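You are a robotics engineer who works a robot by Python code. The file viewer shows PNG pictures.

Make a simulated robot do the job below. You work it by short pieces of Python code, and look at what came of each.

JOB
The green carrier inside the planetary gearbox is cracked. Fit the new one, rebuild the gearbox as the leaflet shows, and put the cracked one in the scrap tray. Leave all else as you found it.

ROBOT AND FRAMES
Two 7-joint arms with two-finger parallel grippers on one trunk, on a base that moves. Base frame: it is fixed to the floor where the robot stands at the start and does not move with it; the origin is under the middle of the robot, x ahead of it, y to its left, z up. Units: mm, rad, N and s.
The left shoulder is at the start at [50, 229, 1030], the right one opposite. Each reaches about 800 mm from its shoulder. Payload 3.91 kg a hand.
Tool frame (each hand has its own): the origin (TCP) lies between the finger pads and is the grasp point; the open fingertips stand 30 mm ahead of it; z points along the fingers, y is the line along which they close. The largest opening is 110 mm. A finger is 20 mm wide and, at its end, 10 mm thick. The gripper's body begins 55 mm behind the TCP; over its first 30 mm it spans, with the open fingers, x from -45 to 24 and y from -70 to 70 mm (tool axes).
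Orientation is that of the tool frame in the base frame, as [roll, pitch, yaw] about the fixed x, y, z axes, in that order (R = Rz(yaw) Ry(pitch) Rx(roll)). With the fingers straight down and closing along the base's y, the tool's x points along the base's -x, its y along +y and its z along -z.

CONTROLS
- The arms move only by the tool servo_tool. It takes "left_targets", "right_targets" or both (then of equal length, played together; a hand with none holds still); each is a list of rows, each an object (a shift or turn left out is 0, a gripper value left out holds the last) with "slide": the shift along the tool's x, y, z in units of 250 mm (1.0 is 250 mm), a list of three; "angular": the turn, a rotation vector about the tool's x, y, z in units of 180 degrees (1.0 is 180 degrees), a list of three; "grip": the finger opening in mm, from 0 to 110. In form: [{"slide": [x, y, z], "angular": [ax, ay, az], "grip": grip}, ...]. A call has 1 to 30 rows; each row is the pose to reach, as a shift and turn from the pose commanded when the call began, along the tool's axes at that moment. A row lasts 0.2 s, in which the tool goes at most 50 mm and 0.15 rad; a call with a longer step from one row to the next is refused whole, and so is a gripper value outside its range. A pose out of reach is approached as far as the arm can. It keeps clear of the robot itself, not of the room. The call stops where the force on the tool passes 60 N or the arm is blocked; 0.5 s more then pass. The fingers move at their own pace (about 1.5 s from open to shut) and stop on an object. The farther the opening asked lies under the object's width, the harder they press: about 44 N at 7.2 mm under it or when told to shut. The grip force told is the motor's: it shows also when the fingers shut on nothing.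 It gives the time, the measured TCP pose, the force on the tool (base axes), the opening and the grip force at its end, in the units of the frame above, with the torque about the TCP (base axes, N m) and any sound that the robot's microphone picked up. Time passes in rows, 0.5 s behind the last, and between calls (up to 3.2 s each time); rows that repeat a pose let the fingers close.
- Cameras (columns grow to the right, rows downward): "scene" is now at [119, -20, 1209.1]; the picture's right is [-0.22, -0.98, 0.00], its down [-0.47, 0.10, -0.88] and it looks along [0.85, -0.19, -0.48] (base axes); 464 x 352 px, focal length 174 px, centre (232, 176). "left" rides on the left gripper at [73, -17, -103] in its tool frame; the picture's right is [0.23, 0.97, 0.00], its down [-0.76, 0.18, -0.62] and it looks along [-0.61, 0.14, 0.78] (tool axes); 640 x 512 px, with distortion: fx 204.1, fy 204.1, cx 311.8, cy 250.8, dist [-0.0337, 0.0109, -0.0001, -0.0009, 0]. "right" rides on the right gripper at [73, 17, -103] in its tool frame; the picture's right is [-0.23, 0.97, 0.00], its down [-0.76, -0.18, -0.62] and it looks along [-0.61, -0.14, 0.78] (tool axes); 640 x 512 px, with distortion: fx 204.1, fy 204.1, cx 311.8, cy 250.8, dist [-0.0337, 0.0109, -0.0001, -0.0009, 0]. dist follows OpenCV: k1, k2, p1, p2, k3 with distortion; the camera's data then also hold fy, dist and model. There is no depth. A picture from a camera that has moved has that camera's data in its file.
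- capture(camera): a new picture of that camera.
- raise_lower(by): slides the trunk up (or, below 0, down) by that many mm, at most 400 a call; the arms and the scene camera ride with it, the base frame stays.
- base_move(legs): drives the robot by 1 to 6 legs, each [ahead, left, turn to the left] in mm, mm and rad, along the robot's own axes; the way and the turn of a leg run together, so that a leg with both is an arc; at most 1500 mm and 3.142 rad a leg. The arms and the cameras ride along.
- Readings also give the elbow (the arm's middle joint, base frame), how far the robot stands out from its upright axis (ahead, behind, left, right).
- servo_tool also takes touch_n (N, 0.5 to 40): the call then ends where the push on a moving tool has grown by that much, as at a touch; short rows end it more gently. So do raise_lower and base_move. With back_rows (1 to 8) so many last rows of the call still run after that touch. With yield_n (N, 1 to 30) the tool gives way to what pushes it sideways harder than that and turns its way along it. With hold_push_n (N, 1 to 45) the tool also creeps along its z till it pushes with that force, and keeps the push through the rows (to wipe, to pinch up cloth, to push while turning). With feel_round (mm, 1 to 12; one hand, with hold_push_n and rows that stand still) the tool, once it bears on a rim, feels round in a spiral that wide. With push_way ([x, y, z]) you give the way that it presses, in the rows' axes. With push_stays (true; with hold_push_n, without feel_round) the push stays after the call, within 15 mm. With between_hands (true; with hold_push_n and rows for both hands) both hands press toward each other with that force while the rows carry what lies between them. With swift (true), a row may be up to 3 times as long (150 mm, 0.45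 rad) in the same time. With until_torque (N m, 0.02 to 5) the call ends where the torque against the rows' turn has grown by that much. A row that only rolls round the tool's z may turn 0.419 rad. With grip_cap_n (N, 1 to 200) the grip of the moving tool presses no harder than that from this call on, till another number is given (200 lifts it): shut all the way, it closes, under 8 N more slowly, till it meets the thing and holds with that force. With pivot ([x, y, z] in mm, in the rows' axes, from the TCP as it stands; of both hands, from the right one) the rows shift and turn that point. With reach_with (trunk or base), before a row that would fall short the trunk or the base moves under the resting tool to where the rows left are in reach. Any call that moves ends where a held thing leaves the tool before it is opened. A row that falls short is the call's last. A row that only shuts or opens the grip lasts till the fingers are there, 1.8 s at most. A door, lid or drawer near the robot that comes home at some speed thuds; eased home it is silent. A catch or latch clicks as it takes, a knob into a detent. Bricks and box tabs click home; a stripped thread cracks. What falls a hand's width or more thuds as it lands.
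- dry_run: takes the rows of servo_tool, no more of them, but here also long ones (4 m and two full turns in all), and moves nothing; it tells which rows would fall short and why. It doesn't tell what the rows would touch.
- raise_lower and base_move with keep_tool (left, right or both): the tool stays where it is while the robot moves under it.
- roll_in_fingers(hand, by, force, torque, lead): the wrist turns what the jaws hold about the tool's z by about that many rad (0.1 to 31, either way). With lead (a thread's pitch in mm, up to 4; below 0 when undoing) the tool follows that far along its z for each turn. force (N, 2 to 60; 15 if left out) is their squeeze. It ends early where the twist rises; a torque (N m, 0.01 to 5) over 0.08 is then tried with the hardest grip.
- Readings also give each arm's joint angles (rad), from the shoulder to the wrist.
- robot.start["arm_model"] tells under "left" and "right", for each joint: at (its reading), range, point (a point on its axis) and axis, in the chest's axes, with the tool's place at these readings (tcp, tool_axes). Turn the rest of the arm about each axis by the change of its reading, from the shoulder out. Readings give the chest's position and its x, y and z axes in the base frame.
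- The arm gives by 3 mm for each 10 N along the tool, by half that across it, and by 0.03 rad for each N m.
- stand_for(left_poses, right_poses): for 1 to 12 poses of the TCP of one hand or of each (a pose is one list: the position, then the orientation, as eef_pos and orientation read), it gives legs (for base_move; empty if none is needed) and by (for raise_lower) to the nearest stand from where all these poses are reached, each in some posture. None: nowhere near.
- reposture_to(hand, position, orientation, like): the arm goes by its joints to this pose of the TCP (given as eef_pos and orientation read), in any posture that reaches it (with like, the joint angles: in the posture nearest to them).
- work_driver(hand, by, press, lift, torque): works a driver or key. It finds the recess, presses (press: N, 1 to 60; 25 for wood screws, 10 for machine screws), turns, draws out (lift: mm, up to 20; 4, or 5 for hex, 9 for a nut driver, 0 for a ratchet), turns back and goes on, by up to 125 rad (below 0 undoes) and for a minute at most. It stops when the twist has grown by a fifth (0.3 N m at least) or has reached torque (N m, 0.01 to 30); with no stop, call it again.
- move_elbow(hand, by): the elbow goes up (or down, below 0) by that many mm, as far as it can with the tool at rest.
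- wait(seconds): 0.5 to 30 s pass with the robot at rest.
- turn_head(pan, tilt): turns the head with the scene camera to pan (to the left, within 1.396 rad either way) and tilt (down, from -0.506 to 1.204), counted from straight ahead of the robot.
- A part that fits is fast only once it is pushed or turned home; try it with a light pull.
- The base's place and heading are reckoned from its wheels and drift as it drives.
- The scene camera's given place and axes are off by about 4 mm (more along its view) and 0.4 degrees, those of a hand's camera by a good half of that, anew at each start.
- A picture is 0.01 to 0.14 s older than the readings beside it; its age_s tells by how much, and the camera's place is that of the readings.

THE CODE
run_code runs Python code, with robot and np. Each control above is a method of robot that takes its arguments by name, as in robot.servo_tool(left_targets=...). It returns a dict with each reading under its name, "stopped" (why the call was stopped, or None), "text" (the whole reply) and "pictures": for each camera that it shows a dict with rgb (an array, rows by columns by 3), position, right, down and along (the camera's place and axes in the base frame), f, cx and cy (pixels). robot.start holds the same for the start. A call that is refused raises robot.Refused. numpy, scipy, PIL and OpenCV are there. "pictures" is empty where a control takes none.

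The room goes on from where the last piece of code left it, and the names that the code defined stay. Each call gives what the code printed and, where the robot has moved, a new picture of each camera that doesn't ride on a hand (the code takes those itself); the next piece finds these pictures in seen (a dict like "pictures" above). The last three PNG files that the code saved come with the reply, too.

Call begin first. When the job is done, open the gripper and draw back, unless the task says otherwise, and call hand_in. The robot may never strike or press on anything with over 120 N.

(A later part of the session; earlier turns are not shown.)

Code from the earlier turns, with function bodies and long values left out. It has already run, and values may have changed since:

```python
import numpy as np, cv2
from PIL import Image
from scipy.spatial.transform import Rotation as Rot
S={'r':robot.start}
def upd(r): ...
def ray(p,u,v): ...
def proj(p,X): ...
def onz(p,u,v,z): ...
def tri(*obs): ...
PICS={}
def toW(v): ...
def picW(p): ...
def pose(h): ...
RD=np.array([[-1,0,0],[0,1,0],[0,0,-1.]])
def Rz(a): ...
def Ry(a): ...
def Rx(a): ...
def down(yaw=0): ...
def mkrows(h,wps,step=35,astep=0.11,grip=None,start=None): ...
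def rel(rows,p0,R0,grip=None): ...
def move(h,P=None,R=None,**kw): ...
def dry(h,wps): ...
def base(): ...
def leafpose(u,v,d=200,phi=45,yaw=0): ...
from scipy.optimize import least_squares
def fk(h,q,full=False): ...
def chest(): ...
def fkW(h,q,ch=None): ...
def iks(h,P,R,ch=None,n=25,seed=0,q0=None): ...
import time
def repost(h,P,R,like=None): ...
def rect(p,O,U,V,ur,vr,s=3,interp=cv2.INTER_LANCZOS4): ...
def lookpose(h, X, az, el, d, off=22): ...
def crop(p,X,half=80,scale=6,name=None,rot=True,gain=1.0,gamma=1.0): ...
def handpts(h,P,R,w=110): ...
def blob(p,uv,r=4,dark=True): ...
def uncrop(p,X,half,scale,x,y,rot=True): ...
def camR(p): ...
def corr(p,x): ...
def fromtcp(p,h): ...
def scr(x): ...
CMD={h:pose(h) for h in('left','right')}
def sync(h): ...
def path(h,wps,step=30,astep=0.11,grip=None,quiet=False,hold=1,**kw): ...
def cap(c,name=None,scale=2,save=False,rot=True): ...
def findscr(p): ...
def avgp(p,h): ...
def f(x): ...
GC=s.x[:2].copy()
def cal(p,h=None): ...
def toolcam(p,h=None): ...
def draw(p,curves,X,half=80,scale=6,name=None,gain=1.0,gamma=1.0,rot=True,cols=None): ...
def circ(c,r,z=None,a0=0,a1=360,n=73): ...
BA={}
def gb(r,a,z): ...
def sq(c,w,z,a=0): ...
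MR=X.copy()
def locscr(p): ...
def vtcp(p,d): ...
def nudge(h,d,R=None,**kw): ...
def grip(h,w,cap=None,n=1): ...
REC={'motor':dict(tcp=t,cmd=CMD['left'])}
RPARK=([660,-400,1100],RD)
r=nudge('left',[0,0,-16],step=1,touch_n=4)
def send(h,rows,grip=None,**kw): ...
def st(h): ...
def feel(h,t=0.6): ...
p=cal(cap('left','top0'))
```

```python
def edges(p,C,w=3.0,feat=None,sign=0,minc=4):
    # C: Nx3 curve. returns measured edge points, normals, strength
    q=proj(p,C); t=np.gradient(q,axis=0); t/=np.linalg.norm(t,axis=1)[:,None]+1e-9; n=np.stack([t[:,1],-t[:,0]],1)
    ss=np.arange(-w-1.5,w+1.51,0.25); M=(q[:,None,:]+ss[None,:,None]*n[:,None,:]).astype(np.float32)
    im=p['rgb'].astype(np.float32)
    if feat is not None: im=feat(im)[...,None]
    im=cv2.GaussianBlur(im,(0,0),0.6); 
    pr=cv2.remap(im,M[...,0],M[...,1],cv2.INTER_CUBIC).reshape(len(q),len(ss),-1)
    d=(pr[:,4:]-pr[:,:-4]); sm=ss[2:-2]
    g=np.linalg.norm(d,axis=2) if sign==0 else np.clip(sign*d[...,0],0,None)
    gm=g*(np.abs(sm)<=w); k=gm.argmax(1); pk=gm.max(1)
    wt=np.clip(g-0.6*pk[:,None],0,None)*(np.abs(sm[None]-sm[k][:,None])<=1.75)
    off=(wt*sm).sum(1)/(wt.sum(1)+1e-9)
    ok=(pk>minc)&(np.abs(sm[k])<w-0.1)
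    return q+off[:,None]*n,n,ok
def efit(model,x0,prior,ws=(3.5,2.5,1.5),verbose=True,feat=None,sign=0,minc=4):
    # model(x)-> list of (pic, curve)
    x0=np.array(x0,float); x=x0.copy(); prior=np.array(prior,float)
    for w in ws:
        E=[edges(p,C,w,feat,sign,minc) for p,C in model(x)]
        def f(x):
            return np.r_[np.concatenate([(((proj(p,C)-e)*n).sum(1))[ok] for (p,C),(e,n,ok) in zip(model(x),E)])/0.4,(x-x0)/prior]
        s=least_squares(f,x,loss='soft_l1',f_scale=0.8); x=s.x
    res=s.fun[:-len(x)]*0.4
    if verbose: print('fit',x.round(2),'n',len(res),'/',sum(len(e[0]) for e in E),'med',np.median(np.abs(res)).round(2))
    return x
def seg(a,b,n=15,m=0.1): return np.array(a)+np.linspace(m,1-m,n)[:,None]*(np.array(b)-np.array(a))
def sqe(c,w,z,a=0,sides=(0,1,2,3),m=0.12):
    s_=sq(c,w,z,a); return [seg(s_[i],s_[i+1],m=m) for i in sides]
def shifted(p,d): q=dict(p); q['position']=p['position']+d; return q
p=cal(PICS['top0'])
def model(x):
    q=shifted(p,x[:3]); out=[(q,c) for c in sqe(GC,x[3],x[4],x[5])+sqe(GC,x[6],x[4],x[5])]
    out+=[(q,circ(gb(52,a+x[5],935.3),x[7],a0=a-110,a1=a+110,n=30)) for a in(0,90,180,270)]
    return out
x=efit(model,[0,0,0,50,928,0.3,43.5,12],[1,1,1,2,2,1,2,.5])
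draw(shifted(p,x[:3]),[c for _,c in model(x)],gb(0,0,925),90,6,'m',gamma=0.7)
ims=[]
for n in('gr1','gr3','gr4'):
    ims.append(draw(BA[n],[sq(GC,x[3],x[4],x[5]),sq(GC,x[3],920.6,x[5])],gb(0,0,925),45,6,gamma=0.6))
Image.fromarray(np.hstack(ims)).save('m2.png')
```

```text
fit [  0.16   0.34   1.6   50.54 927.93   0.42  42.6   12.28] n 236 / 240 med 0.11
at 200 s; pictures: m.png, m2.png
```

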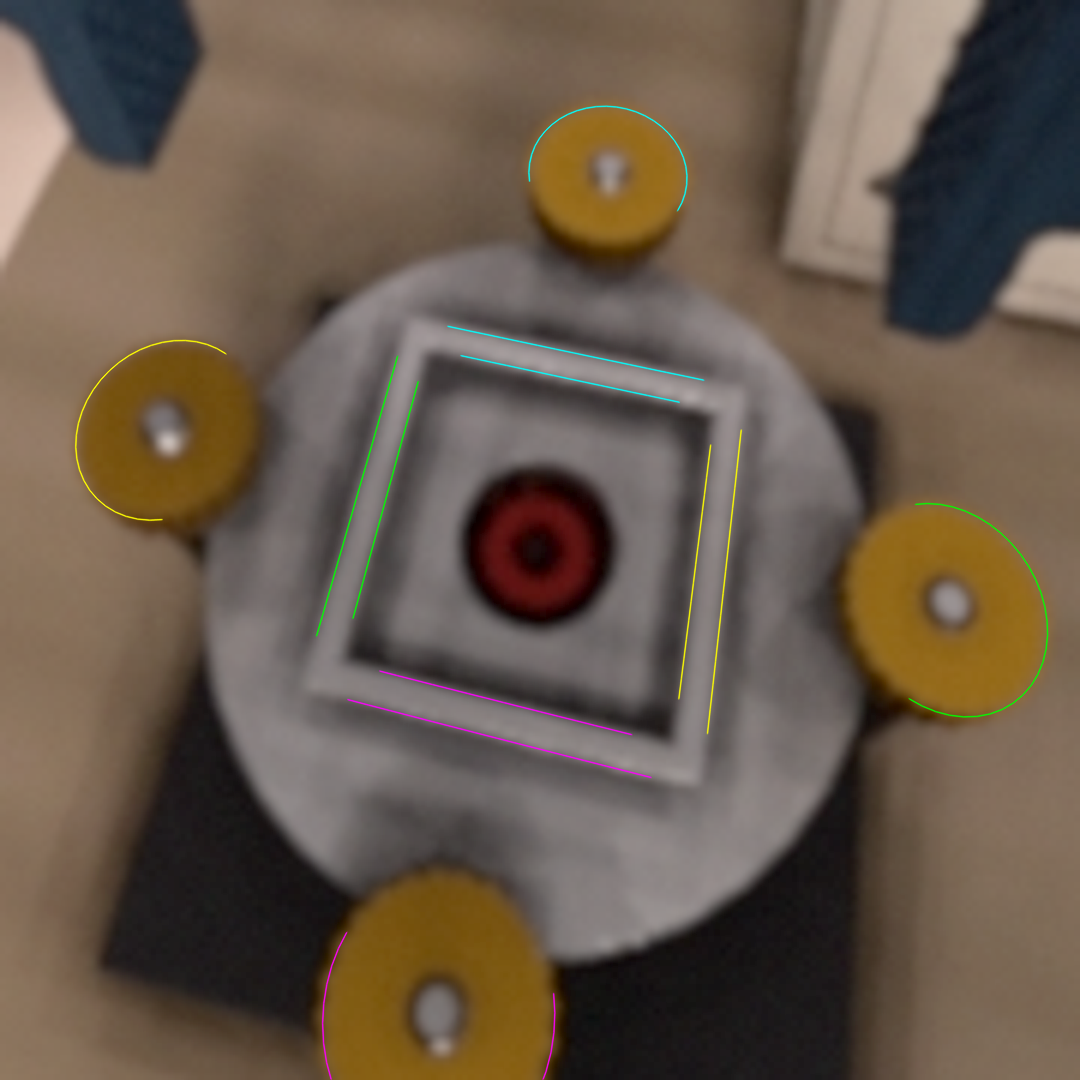

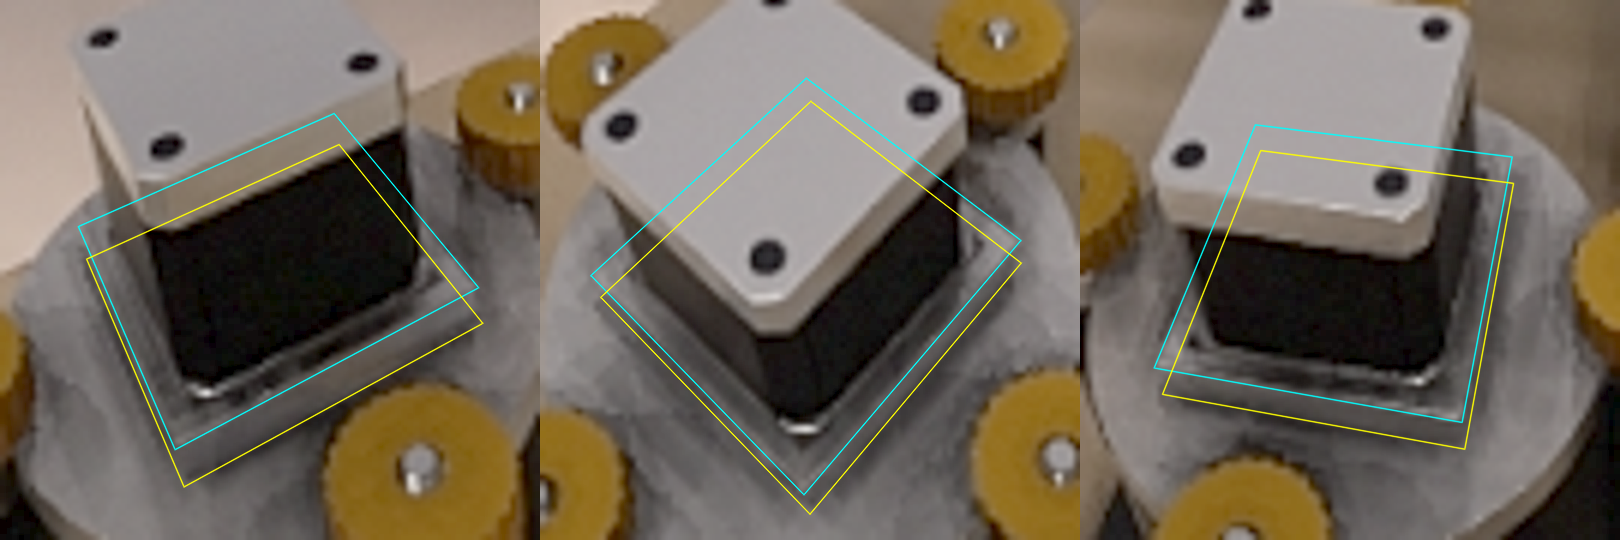

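```python
GA=0.35
def stud(a,z=935.4): return gb(52,a+GA,z)
yel=lambda im: (im[...,0]+im[...,1])/2-im[...,2]
def locnut(p,C,r=12.2,a0=None,a1=None):
    # nut top circle, far half as seen from the camera; returns world xy (z fixed)
    az=np.degrees(np.arctan2(*(C[:2]-p['position'][:2])[::-1]))
    x=efit(lambda x:[(p,circ([x[0],x[1],C[2]],x[2],a0=az-100,a1=az+100,n=30))],[C[0],C[1],r],[3,3,0.15],ws=(5,3,2,1.5),feat=yel,minc=2,verbose=False)
    return np.array([x[0],x[1],C[2]])
def hand(p): return p['position']-p['Rt']@toolcam(p)['position']
C=stud(270)
path('left',[([C[0],C[1],985],down(-25))],grip=44)
move('left',[C[0],C[1],970],step=5)
for k in range(2):
    p=cal(cap('left','t')); X=locnut(p,C); e=X-hand(p); print(X,hand(p),e)
    nudge('left',[e[0],e[1],0])
draw(p,[circ(X,12.2)],X,50,8,'m',gamma=0.7);
```

```text
l p [758.6  93.6 985.7] rot [ -0.3   0.2 -25.4] d [-0.4  0.2  0.7] F [-0.4  0.1  0.3] T [ 0.04 -0.    0.02] w 45.1 gf 0.1 
l p [758.1  93.3 970.9] rot [  0.    0.2 -25.4] d [-0.9 -0.1  0.9] F [ 0.5  0.2 -0.4] T [-0.01 -0.02 -0.02] w 44.3 gf 0.1 
[757.98  94.32 935.4 ] [758.02  93.42 970.65] [ -0.04   0.9  -35.25]
l p [758.9  93.1 970.9] rot [  0.    0.1 -25.4] d [-0.1 -1.2  0.9] F [0.1 0.3 0.2] T [ 0.   -0.02  0.03] w 44.3 gf 0.1 
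[758.92  93.23 935.4 ] [758.92  93.26 970.92] [ -0.    -0.04 -35.52]
l p [758.8  93.2 970.9] rot [  0.    0.2 -25.4] d [-0.2 -1.1  0.9] F [-1.   0.2  0.4] T [-0.01 -0.01  0.02] w 44.3 gf 0.0
at 204 s; pictures: scene, m.png
```

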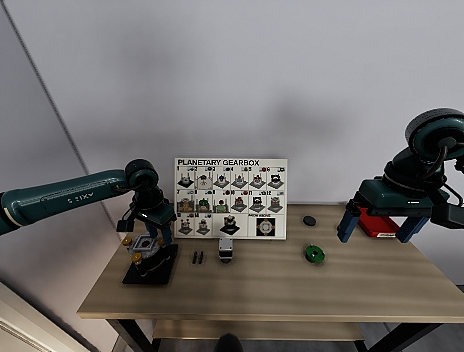

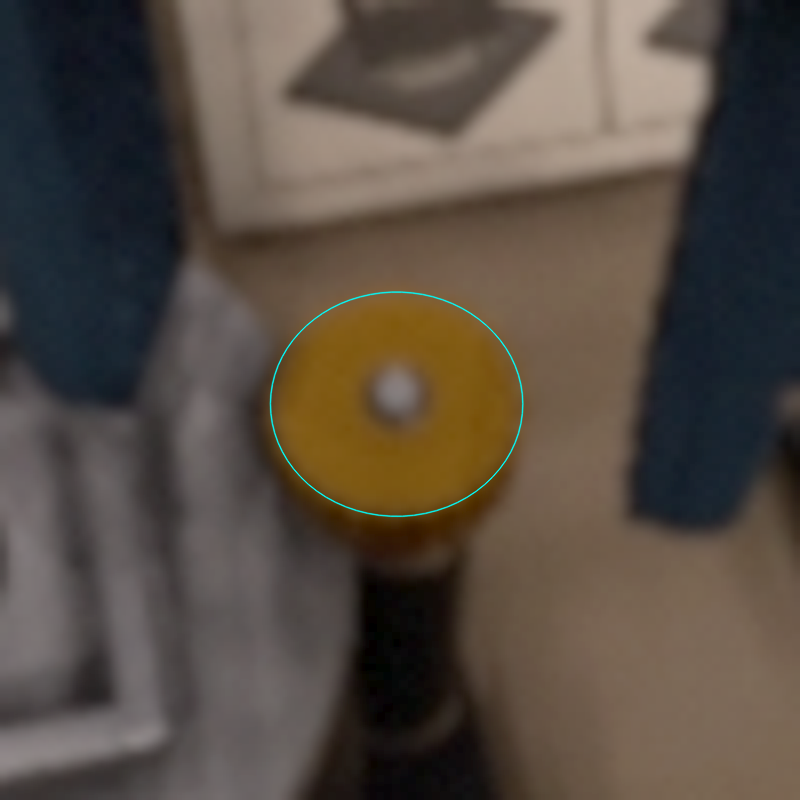

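```python
P,R=lookpose('right',stud(270,930),62,80,275,off=20); print(P, handpts('right',P,R).round()[[0,3,4,7,8,10,11,13,14,15]])
path('right',[([660,-220,1050],Rz(40)@Ry(-40)@RD),(P,R)])
grip('left',33)
nudge('left',[0,0,-11.2],step=2,touch_n=5)
q=cal(cap('right','o0'))
grip('left',0,cap=25)
feel('left')
q1=cal(cap('right','o1'))
Image.fromarray(np.hstack([np.array(crop(k,stud(270,930),40,10,gamma=0.6)) for k in(q,q1)])).save('m.png')
```

```text
[705.92 -42.71 989.47] [[ 778.  -46.  983.]
 [ 663.   15.  983.]
 [ 773.  -55.  966.]
 [ 658.    6.  966.]
 [ 765. -102. 1056.]
 [ 623.  -27. 1056.]
 [ 749. -133.  996.]
 [ 607.  -58.  996.]
 [ 626. -158.  954.]
 [ 639. -133.  967.]]
!! off the commanded pose [ -43.41 -212.31   72.53]
r p [ 662.5 -255.  1062. ] rot [  2.5 -31.7  30.8] d [0. 0. 0.] F [-0.  -0.1  0.1] T [-0.01 -0.02 -0.02] w 110.0 gf 0.0 ['right hand out of reach, approached as far as the arm can: row 8 (row 8: joint 4 at its end (1 is at the shoulder); short by 18.0 mm and 0.105 rad)']
l p [759.5  92.9 970.4] rot [  0.    0.2 -25.4] d [ 0.5 -1.3  0.4] F [-0.5 -0.3 -0.5] T [-0.02 -0.03 -0.04] w 33.3 gf 0.1 
l p [757.8  93.9 960.1] rot [  0.    0.2 -25.4] d [-1.2 -0.4  1.3] F [ 0.5 -0.1  1.6] T [ 0.06  0.02 -0.02] w 33.3 gf 0.0 
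l p [758.9  93.5 958.1] rot [  0.3   0.2 -25.3] d [-0.1 -0.8 -0.7] F [-0.9 -1.9  0.7] T [0.03 0.03 0.04] w 23.6 gf 25.1 
l p [758.9  93.5 958.1] rot [  0.2   0.2 -25.4] d [-0.1 -0.8 -0.7] F [ 0.3 -3.1  0.1] T [ 0.04 -0.01 -0.04] w 23.6 gf 24.9
at 211 s; pictures: scene, m.png
```

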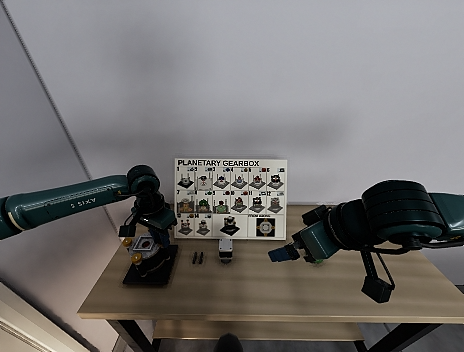

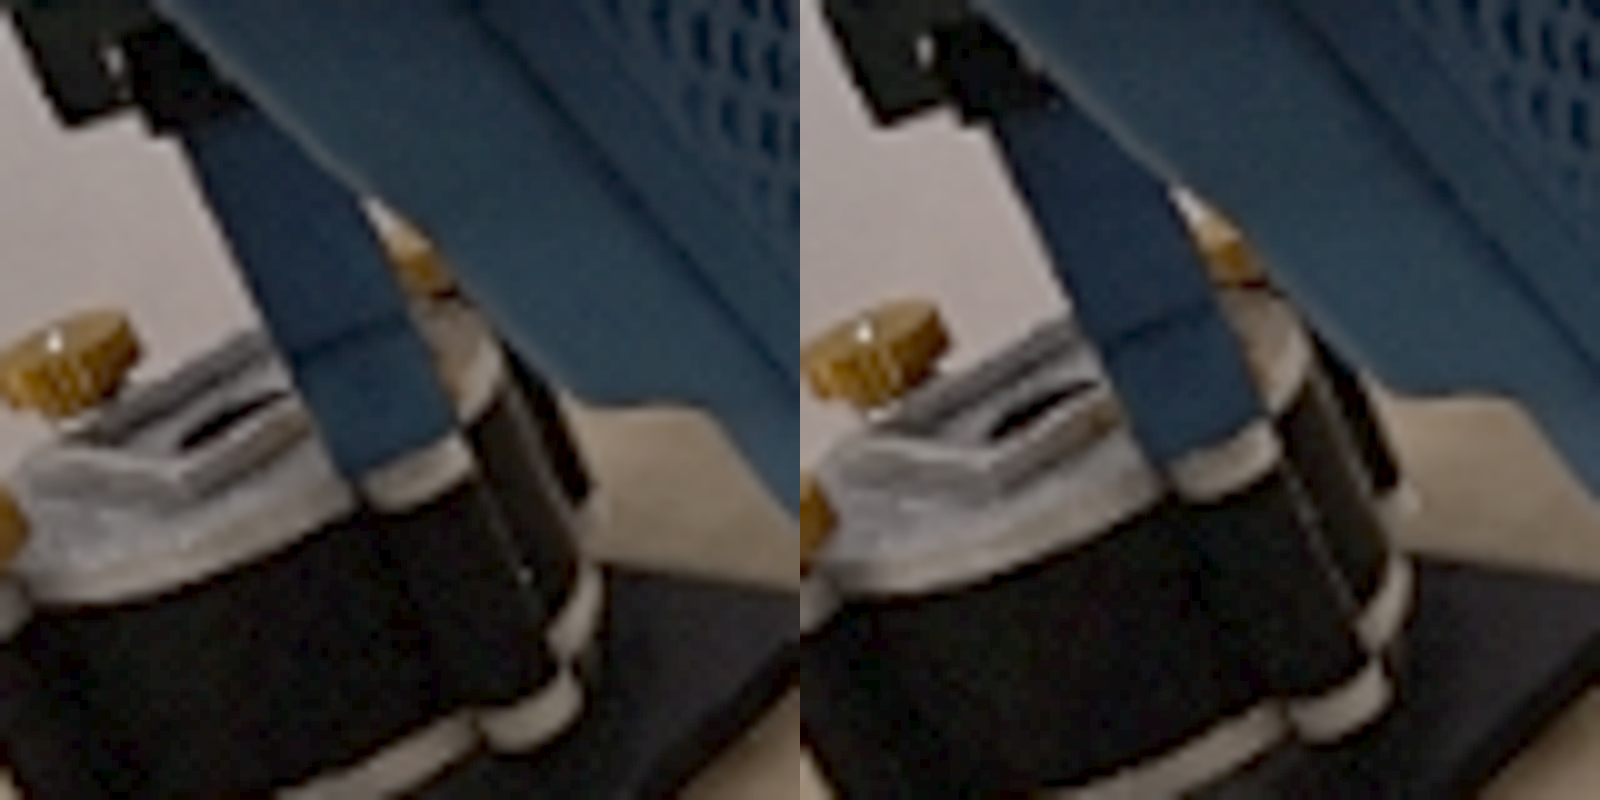

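```python
OBSP=lookpose('right',stud(270,930),68,80,275,off=20)
WAY=([720,-170,1050],Rz(40)@Ry(-35)@RD)
path('right',[WAY,OBSP])
nudge('left',[0,-0.6,0.8]); feel('left')
q=cal(cap('right','o0'))
r=move('left',None,down(20),astep=0.05,until_torque=0.6); feel('left')
q1=cal(cap('right','o1'))
Image.fromarray(np.hstack([np.array(crop(k,stud(270,930),40,10,gamma=0.6)) for k in(q,q1)])).save('m.png')
```

```text
r p [719.8 -47.5 989.2] rot [  0.1 -60.3  67.7] d [-0.6  0.  -0.3] F [-0.4  0.8 -0.8] T [ 0.    0.   -0.06] w 110.0 gf 0.1 
l p [758.9  93.5 958.2] rot [  0.1   0.2 -25.4] d [-0.1 -0.2 -1.4] F [-0.8 -0.8 -2.1] T [-0.03 -0.04 -0.06] w 23.6 gf 25.6 
l p [758.9  93.5 958.2] rot [  0.1   0.2 -25.2] d [-0.1 -0.2 -1.4] F [-0.2 -1.8 -2.7] T [-0.08  0.   -0.03] w 23.6 gf 25.7 
l p [759.1  93.  958.5] rot [-0.   0.4 19.9] d [ 0.1 -0.7 -1.1] F [-0.5 -3.  -4. ] T [ 0.02  0.01 -0.04] w 23.6 gf 24.8 
l p [759.1  93.  958.5] rot [-0.1  0.3 20.1] d [ 0.1 -0.7 -1.1] F [-1.1 -2.6 -3.7] T [-0.03 -0.   -0.02] w 23.6 gf 25.0
at 219 s; pictures: scene, m.png
```

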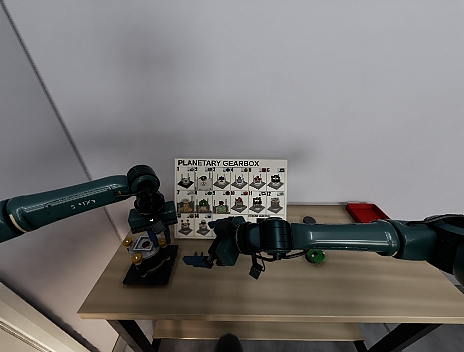

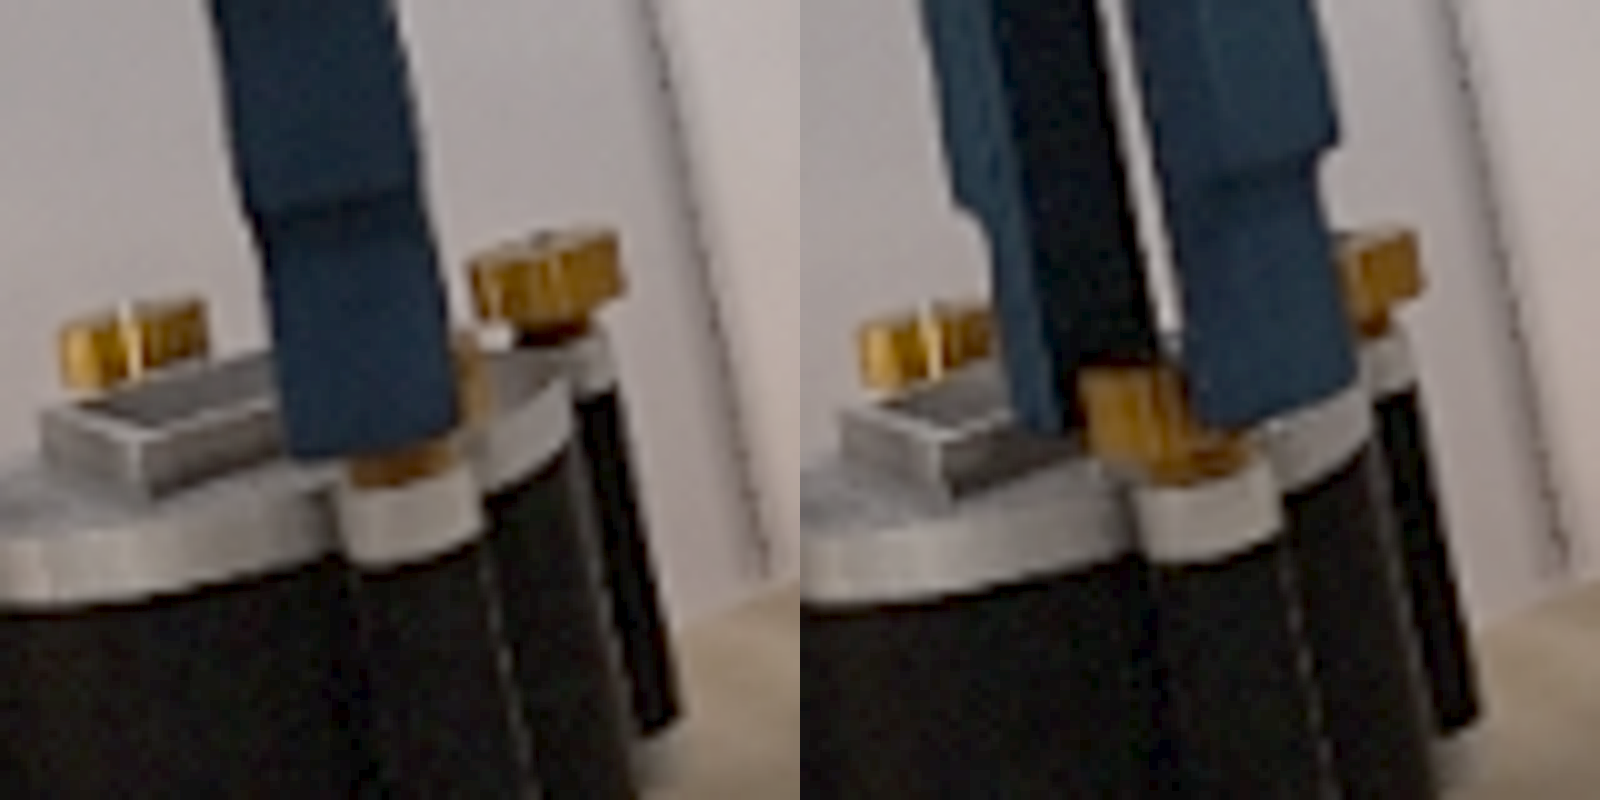

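```python
ims=[]
for a in(65,110,155,200,245,290):
    move('left',None,down(a),astep=0.1,until_torque=0.6,quiet=True); feel('left')
    if a in(110,290): ims.append(np.array(crop(cal(cap('right','o%d'%a)),stud(270,930),40,10,gamma=0.6)))
Image.fromarray(np.hstack(ims)).save('m.png')
```

```text
l p [759.1  92.8 958.6] rot [ 0.1  0.5 64.8] d [ 0.1 -0.8 -1. ] F [-1.4 -5.8 -3.9] T [-0.16 -0.01  0.  ] w 23.6 gf 25.3 
l p [759.5  92.8 958.8] rot [  0.1   0.3 109.7] d [ 0.5 -0.9 -0.8] F [ 1.4 -2.5 -3.3] T [-0.02 -0.04  0.  ] w 23.6 gf 24.8 
l p [759.8  93.2 960.4] rot [ -0.    0.1 154.7] d [ 0.8 -0.5  0.8] F [ 2.8 -0.3 -2.6] T [-0.11  0.01  0.05] w 23.6 gf 24.9 
l p [759.9  93.3 959.1] rot [  -0.     0.  -160.1] d [ 0.9 -0.3 -0.5] F [ 2.2 -0.1 -0.3] T [ 0.01 -0.03 -0.02] w 23.6 gf 24.8 
l p [759.5  93.7 959.2] rot [   0.1    0.1 -115.2] d [ 0.5 -0.  -0.4] F [ 2.8 -0.4  0.1] T [ 0.02 -0.01 -0.03] w 23.6 gf 24.9 
l p [758.2  94.2 959.1] rot [  0.1   0.1 -70.2] d [-0.8  0.6 -0.5] F [0.  0.4 0.4] T [-0.   -0.04  0.03] w 23.6 gf 25.0
at 234 s; pictures: scene, m.png
```

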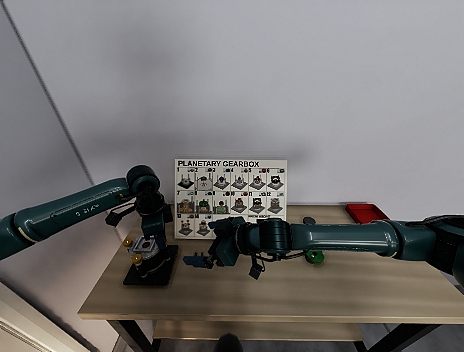

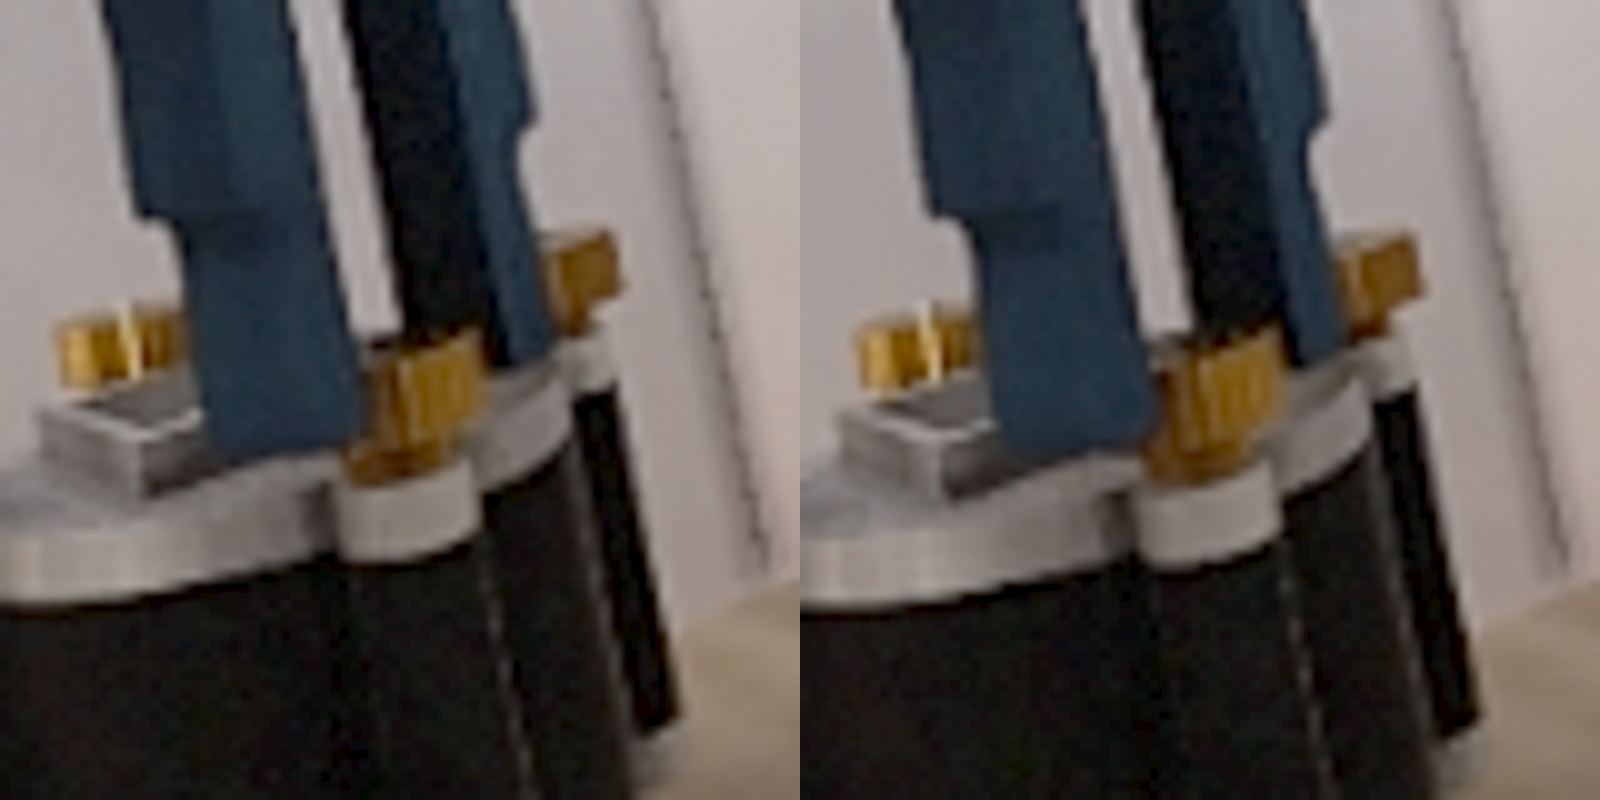

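```python
grip('left',31)
nudge('left',[0,0,0.8])
def yawto(h,a,a0,astep=0.35,**kw):
    n=max(1,int(abs(a-a0)//90)+1)
    return path(h,[(None,down(a0+(a-a0)*k/n)) for k in range(1,n+1)],astep=astep,**kw)
yawto('left',110,290)
q0=cal(cap('right','o0'))
r=upd(robot.roll_in_fingers(hand='left',by=-4*np.pi,force=20,lead=-1.0)); print(r['text'])
q1=cal(cap('right','o1'))
Image.fromarray(np.hstack([np.array(crop(k,stud(270,930),40,10,gamma=0.6)) for k in(q0,q1)])).save('m.png')
```

```text
l p [758.2  94.2 959. ] rot [  0.1   0.1 -70.2] d [-0.8  0.6 -0.6] F [ 0.1  0.3 -0.3] T [-0.01 -0.02  0.02] w 31.5 gf 0.2 
l p [758.7  92.7 960.8] rot [  0.1   0.1 -70.2] d [-0.3 -0.9  0.4] F [ 0.2 -0.8 -0.8] T [-0.01  0.   -0.01] w 31.5 gf 0.0 
l p [758.9  92.2 960.6] rot [  0.3  -0.3 109.5] d [-0.1 -1.5  0.2] F [-0.4 -0.3 -0.1] T [-0.02 -0.    0.  ] w 31.5 gf 0.1 
clock: 297.6
left_eef_pos: [708.6, 289.0, 962.6]
left_orientation: [3.135, 0.003, -0.968]
left_force: [0.2, -0.2, -1.0]
left_mean force: [0.04, -0.01, -0.07]
left_wrist_torque: [-0.03, 0.01, 0.01]
left_gripper_width: 37.7
left_finger_force: 0.0
left_joint angles: [1.206, 0.792, -1.239, 1.805, -1.798, 1.696, -0.283]
left_elbow: [463.4, 461.4, 1119.7]
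right_eef_pos: [707.4, 142.4, 989.7]
right_orientation: [3.14, 1.052, -1.696]
right_force: [0.5, 0.3, -1.2]
right_mean force: [0.05, 0.1, 0.04]
right_wrist_torque: [-0.01, 0.01, -0.02]
right_gripper_width: 110.0
right_finger_force: 0.0
right_joint angles: [1.279, 0.588, -1.644, 2.046, -2.457, 0.511, -2.484]
right_elbow: [725.4, -317.3, 1120.0]
trunk travel left (down, up): [-418.0, 85.0]
robot x, y, heading: [323.0, -32.8, 0.264]
stands out: [520.0, 295.0, 505.0, 443.0]
chest position: [323.5, -29.3, 1197.2]
chest axes: [[0.9634, 0.2679, 0.0], [-0.2679, 0.9634, 0.0], [0.0, 0.0, 1.0]]
head pan, tilt: [0.0, 0.552]
fingers rolled: -12.566
strokes: 6
at 298 s; pictures: scene, m.png
```

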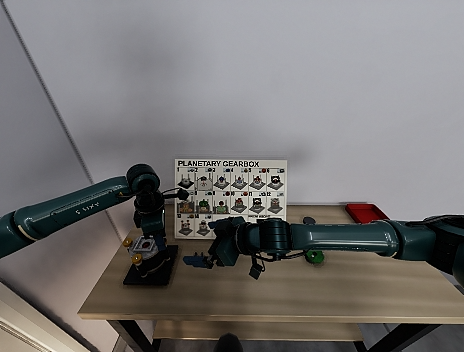

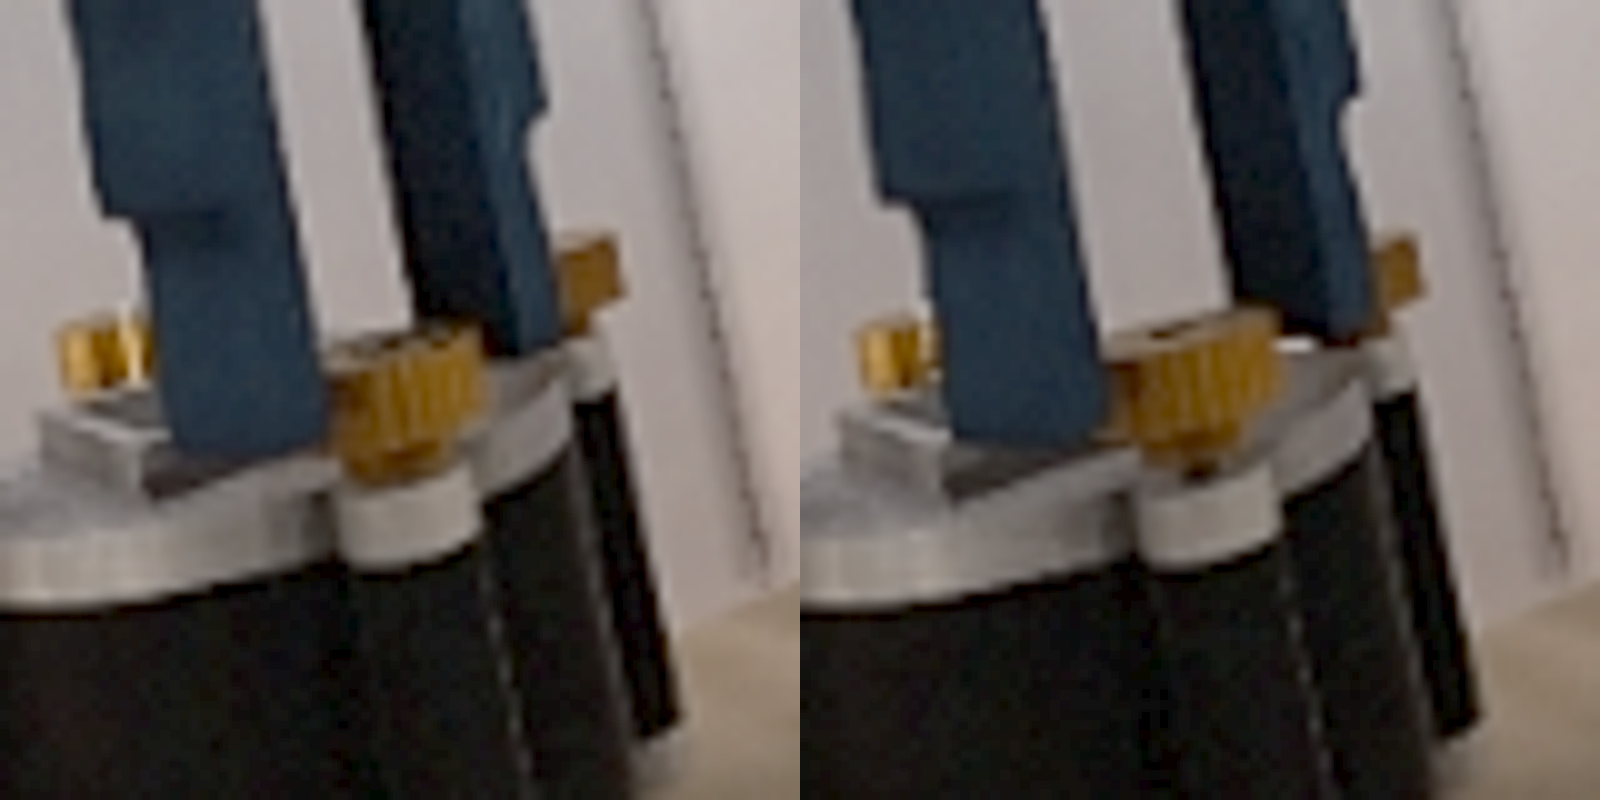

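```python
CMD['left']=(CMD['left'][0]+[0,0,2],CMD['left'][1]); st('left')
def force(h,t=0.5):
    r=upd(robot.wait(seconds=t)); return toW(r.get(h+'_mean force',r[h+'_force']))
def qgrip(h,w,cap=None):
    kw={} if cap is None else dict(grip_cap_n=cap)
    return upd(robot.servo_tool(**{h+'_targets':[dict(grip=float(w))]*2},**kw))
def screw(h,a0,a1,pitch,astep=0.3,**kw):
    P=CMD[h][0].copy(); n=int(np.ceil(abs(np.radians(a1-a0))/0.145))
    # pure rolls may be longer; with a shift keep to 0.145 rad a row
    rows=[(P+[0,0,pitch*(a1-a0)*k/n/360],down(a0+(a1-a0)*k/n)) for k in range(1,n+1)]
    m=int(170/abs((a1-a0)/n))
    while rows:
        ch,rows=rows[:m],rows[m:]
        r=send(h,ch,**kw)
        if r['stopped'] or r.get('short'): break
    return r
def yawto(h,a,a0,astep=0.35,**kw):
    n=max(1,int(abs(a-a0)//165)+1)
    for k in range(1,n+1): r=move(h,None,down(a0+(a-a0)*k/n),astep=astep,quiet=True,hold=0,**kw)
    return r
def nutz(q,a,zs=np.arange(930,960,0.1)):
    # height of the nut's top from the observer picture: yellow profile along the near side
    C=stud(a); d=q['position'][:2]-C[:2]; d/=np.linalg.norm(d)
    pts=np.array([[C[0]+12*d[0],C[1]+12*d[1],z] for z in zs]); m=proj(q,pts).astype(np.float32)
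    return cv2.remap(q['rgb'],m[:,0:1].copy(),m[:,1:2].copy(),cv2.INTER_CUBIC)[:,0]
def undo_stroke(pitch=1.25,A0=-25,A1=290):
    qgrip('left',0,20); f0=force('left'); w=S['r']['left_gripper_width']
    screw('left',A0,A1,pitch); f1=force('left')
    nudge('left',[0,0,2],quiet=True); f2=force('left')
    off=f2[2]>-1.5 and f2[2]-f1[2]>-1.5
    print('w',w,f0.round(1),f1.round(1),f2.round(1),'z',CMD['left'][0][2].round(1),pose('left')[0].round(1),'OFF' if off else '',[l for l in S['r']['text'].split('\n') if 'heard' in l])
    if not off:
        nudge('left',[0,0,-2],quiet=True); qgrip('left',32); yawto('left',A0,A1)
    return off
t=time.time()
qgrip('left',32); yawto('left',-25,110)
for k in range(3):
    if undo_stroke(): break
else:
    yawto('left',110,-25); q2=cal(cap('right','o2')); yawto('left',-25,110)
    Image.fromarray(np.hstack([draw(k,[circ(stud(270,z),12)],stud(270,930),40,10,gamma=0.6) for k,z in((q1,938.7),(q2,942))])).save('m.png')
print(time.time()-t)
```

```text
l p [759.5  94.1 962.6] rot [  0.4  -0.2 109.4] d [0.5 0.4 0.2] F [ 0.1 -0.2 -1. ] T [-0.03  0.02  0.01] w 37.7 gf 0.0 ['taken']
w 24.1 [-0.2 -1.   0. ] [-0.4  0.   2.5] [ 0.3 -0.5 -2.4] z 965.5 [759.7  93.4 964.2]  []
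w 23.6 [-2.5 -0.3  0.4] [-0.1 -0.2 -0.3] [ 0.   0.1 -0.3] z 966.6 [759.8  93.7 968.3] OFF []
89.45904850959778
at 329 s; pictures: scene
```

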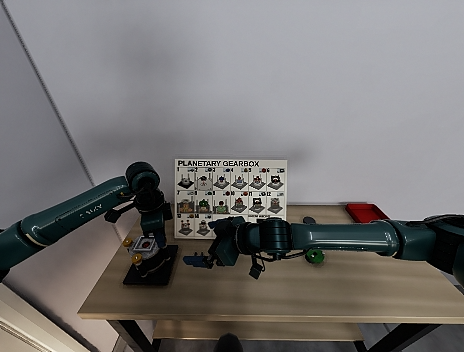

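```python
q1=cal(cap('right','o1'))
nudge('left',[0,0,16],step=2,touch_n=4)
q2=cal(cap('right','o2'))
Image.fromarray(np.hstack([np.array(crop(k,stud(270,935),40,10,gamma=0.6)) for k in(q1,q2)])).save('m.png')
p=cal(cap('left','nutR_hand')); crop(p,hand(p)-[0,0,30],50,8,'m2',gamma=0.7);
```

```text
l p [760.5  94.2 983.4] rot [ -0.3   0.1 -70.6] d [1.5 0.5 0.8] F [-0.3 -0.1 -0.5] T [ 0.03  0.05 -0.03] w 23.6 gf 17.4
at 331 s; pictures: scene, m.png, m2.png
```

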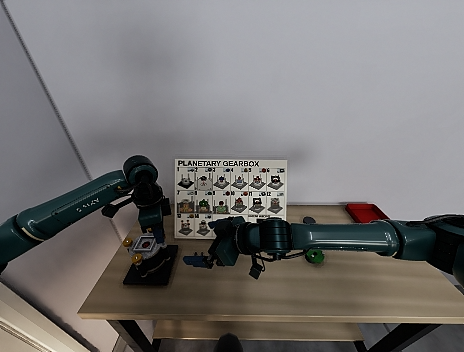

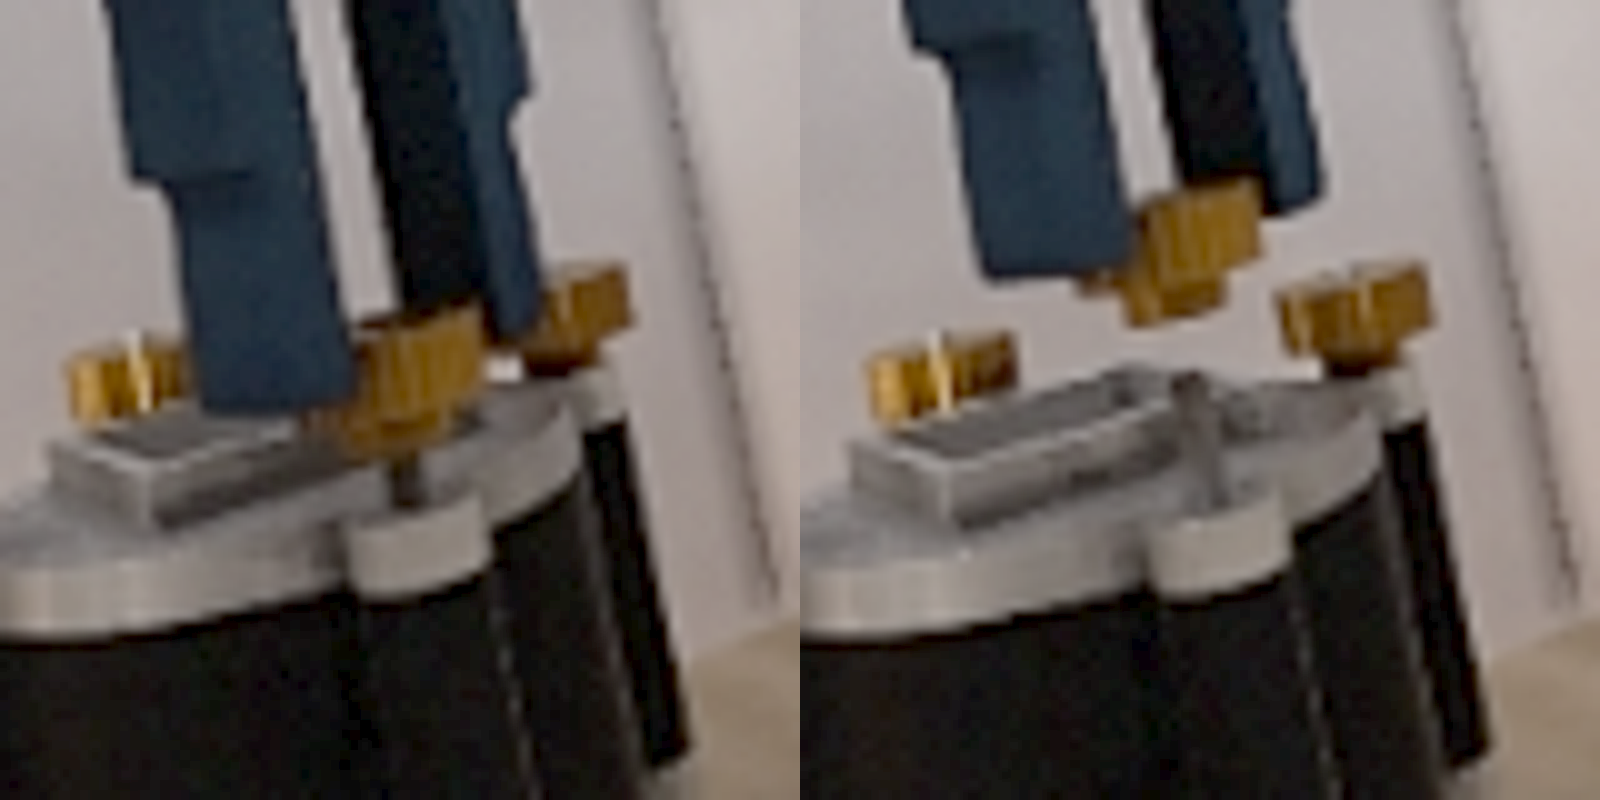

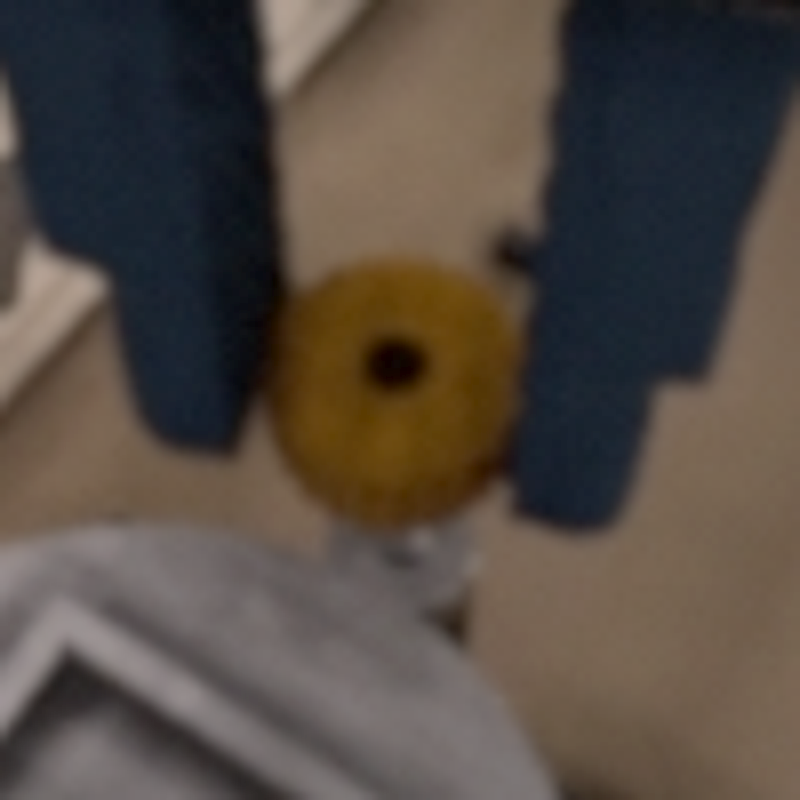

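```python
path('right',[WAY,([700,-400,1080],RD)])
RPARK=([700,-400,1080],RD)
def setdown(h,xy,zexp,w,up=60,lift=None):
    move(h,[xy[0],xy[1],CMD[h][0][2]],quiet=True,step=25)
    move(h,[xy[0],xy[1],zexp+10],quiet=True,step=20)
    r=nudge(h,[0,0,-16],step=1,touch_n=3)
    if not r['stopped']: print('NO TOUCH'); return None
    out=CMD[h]
    qgrip(h,w); nudge(h,[0,0,up],step=10,quiet=True); return out
nudge('left',[0,0,20],quiet=True); yawto('left',0,290,astep=0.25)
NP={270:(655,15),180:(692,15),90:(655,-35),0:(692,-35)}
REC[270]=setdown('left',NP[270],857,40,up=30)
p=cal(cap('left','t')); crop(p,[655,15,833],50,8,'m',gamma=0.7);
```

```text
r p [ 697.8 -400.8 1077.3] rot [ 0.5 -0.1 -0.1] d [-2.2 -0.8 -2.7] F [ 0.2 -0.1 -0.6] T [ 0.03  0.01 -0.02] w 110.0 gf 0.2 
l p [653.6  15.1 858.7] rot [-0.   0.3 -0.5] d [-1.4  0.1  0. ] F [0.1 0.5 1. ] T [-0.    0.02 -0.02] w 23.6 gf 16.9 ['stopped in row 12 (left hand) TOUCH']
at 350 s; pictures: scene, m.png
```

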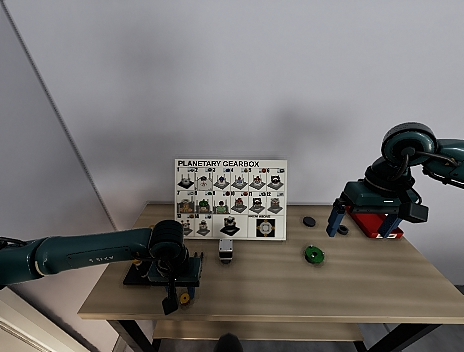

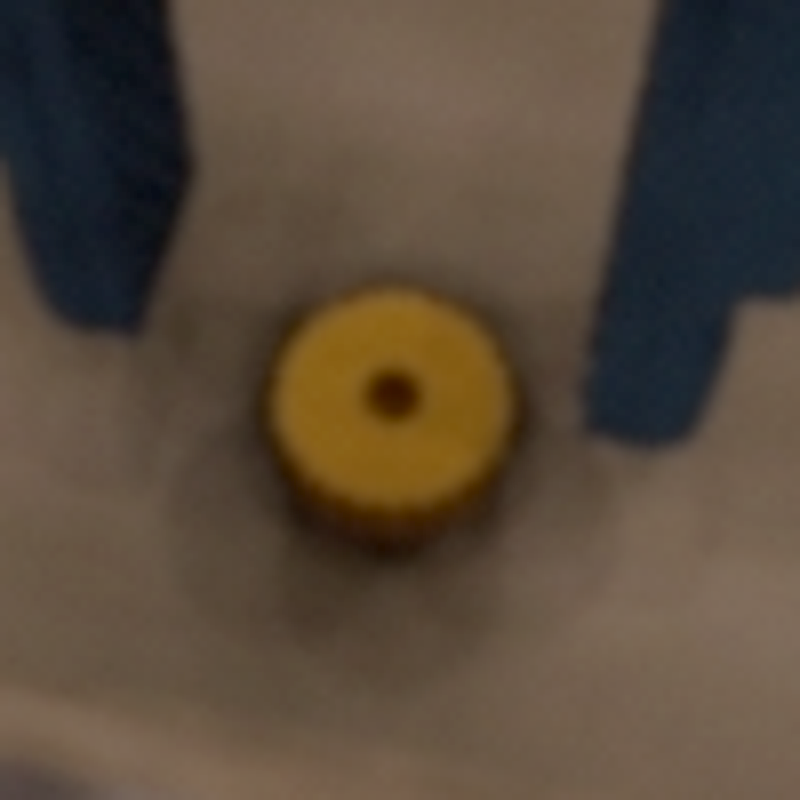

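```python
def center_on_nut(C,n=2):
    for k in range(n):
        p=cal(cap('left','t')); X=locnut(p,C); e=X-hand(p); print('nut',X,'hand',hand(p),e[:2])
        if np.linalg.norm(e[:2])>4: raise Exception('nut not where expected')
        nudge('left',[e[0],e[1],0],quiet=True)
    return X,hand(p)
def undo_nut(a):
    C=stud(a)
    path('left',[([*CMD['left'][0][:2],1000],None),([C[0],C[1],1000],down(-25))],grip=44,quiet=True)
    move('left',[C[0],C[1],970],step=8,quiet=True)
    X,hp=center_on_nut(C)
    qgrip('left',32)
    nudge('left',[0,0,959.7-hp[2]],step=2,touch_n=5)
    for k in range(7):
        if undo_stroke(1.45): break
    else: raise Exception('not off')
    r=nudge('left',[0,0,16],step=2,touch_n=4)
    if r['stopped']: raise Exception('held')
    nudge('left',[0,0,20],quiet=True); yawto('left',0,290,astep=0.25)
    REC[a]=setdown('left',NP[a],858,40,up=30)
    p=cal(cap('left','t')); crop(p,[*NP[a],833],70,6,'m',gamma=0.7)
undo_nut(180)
```

```text
nut [706.16 144.81 935.4 ] hand [707.01 146.01 969.31] [-0.86 -1.2 ]
nut [706.83 145.01 935.4 ] hand [707.03 145.32 969.94] [-0.2  -0.31]
l p [706.9 144.9 959.6] rot [ -0.4   0.4 -25.5] d [ 1.2  1.3 -0.2] F [0.2 0.1 0. ] T [0.01 0.01 0.03] w 31.5 gf 0.0 
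w 23.5 [-0.1  2.9 -0.2] [ 3.2  2.8 -2. ] [ 4.1  0.2 -6.6] z 963.0 [707.6 143.7 960.5]  []
w 24.3 [-0.1  3.   0.2] [0.6 2.4 0.7] [ 0.7  2.8 -3.8] z 964.3 [707.3 144.4 961.4]  []
w 23.8 [0.3 2.6 0.2] [0.  0.5 0.1] [ 0.1 -0.8 -5.9] z 965.6 [707.9 143.7 964.7]  []
w 24.3 [0.3 0.3 0.2] [ 3.1  2.5 -1.8] [ 3.3  2.9 -4.4] z 966.8 [707.5 144.6 964.6]  []
w 23.4 [2.5 2.4 0.2] [-0.5  0.4 -0.6] [-0.  -0.  -0.3] z 968.1 [706.9 144.4 967.1] OFF []
l p [707.  143.5 983.4] rot [ -0.4  -0.1 -70.6] d [ 1.4 -0.1 -0.7] F [-0.1 -1.1 -0.6] T [ 0.    0.   -0.01] w 23.4 gf 20.6 
l p [690.1  15.2 860.1] rot [ 0.   0.5 -0.4] d [-1.9  0.2  0. ] F [ 0.1 -1.1  2.1] T [ 0.04 -0.   -0.01] w 23.4 gf 21.2 ['stopped in row 12 (left hand) TOUCH']
at 453 s; pictures: scene, m.png
```

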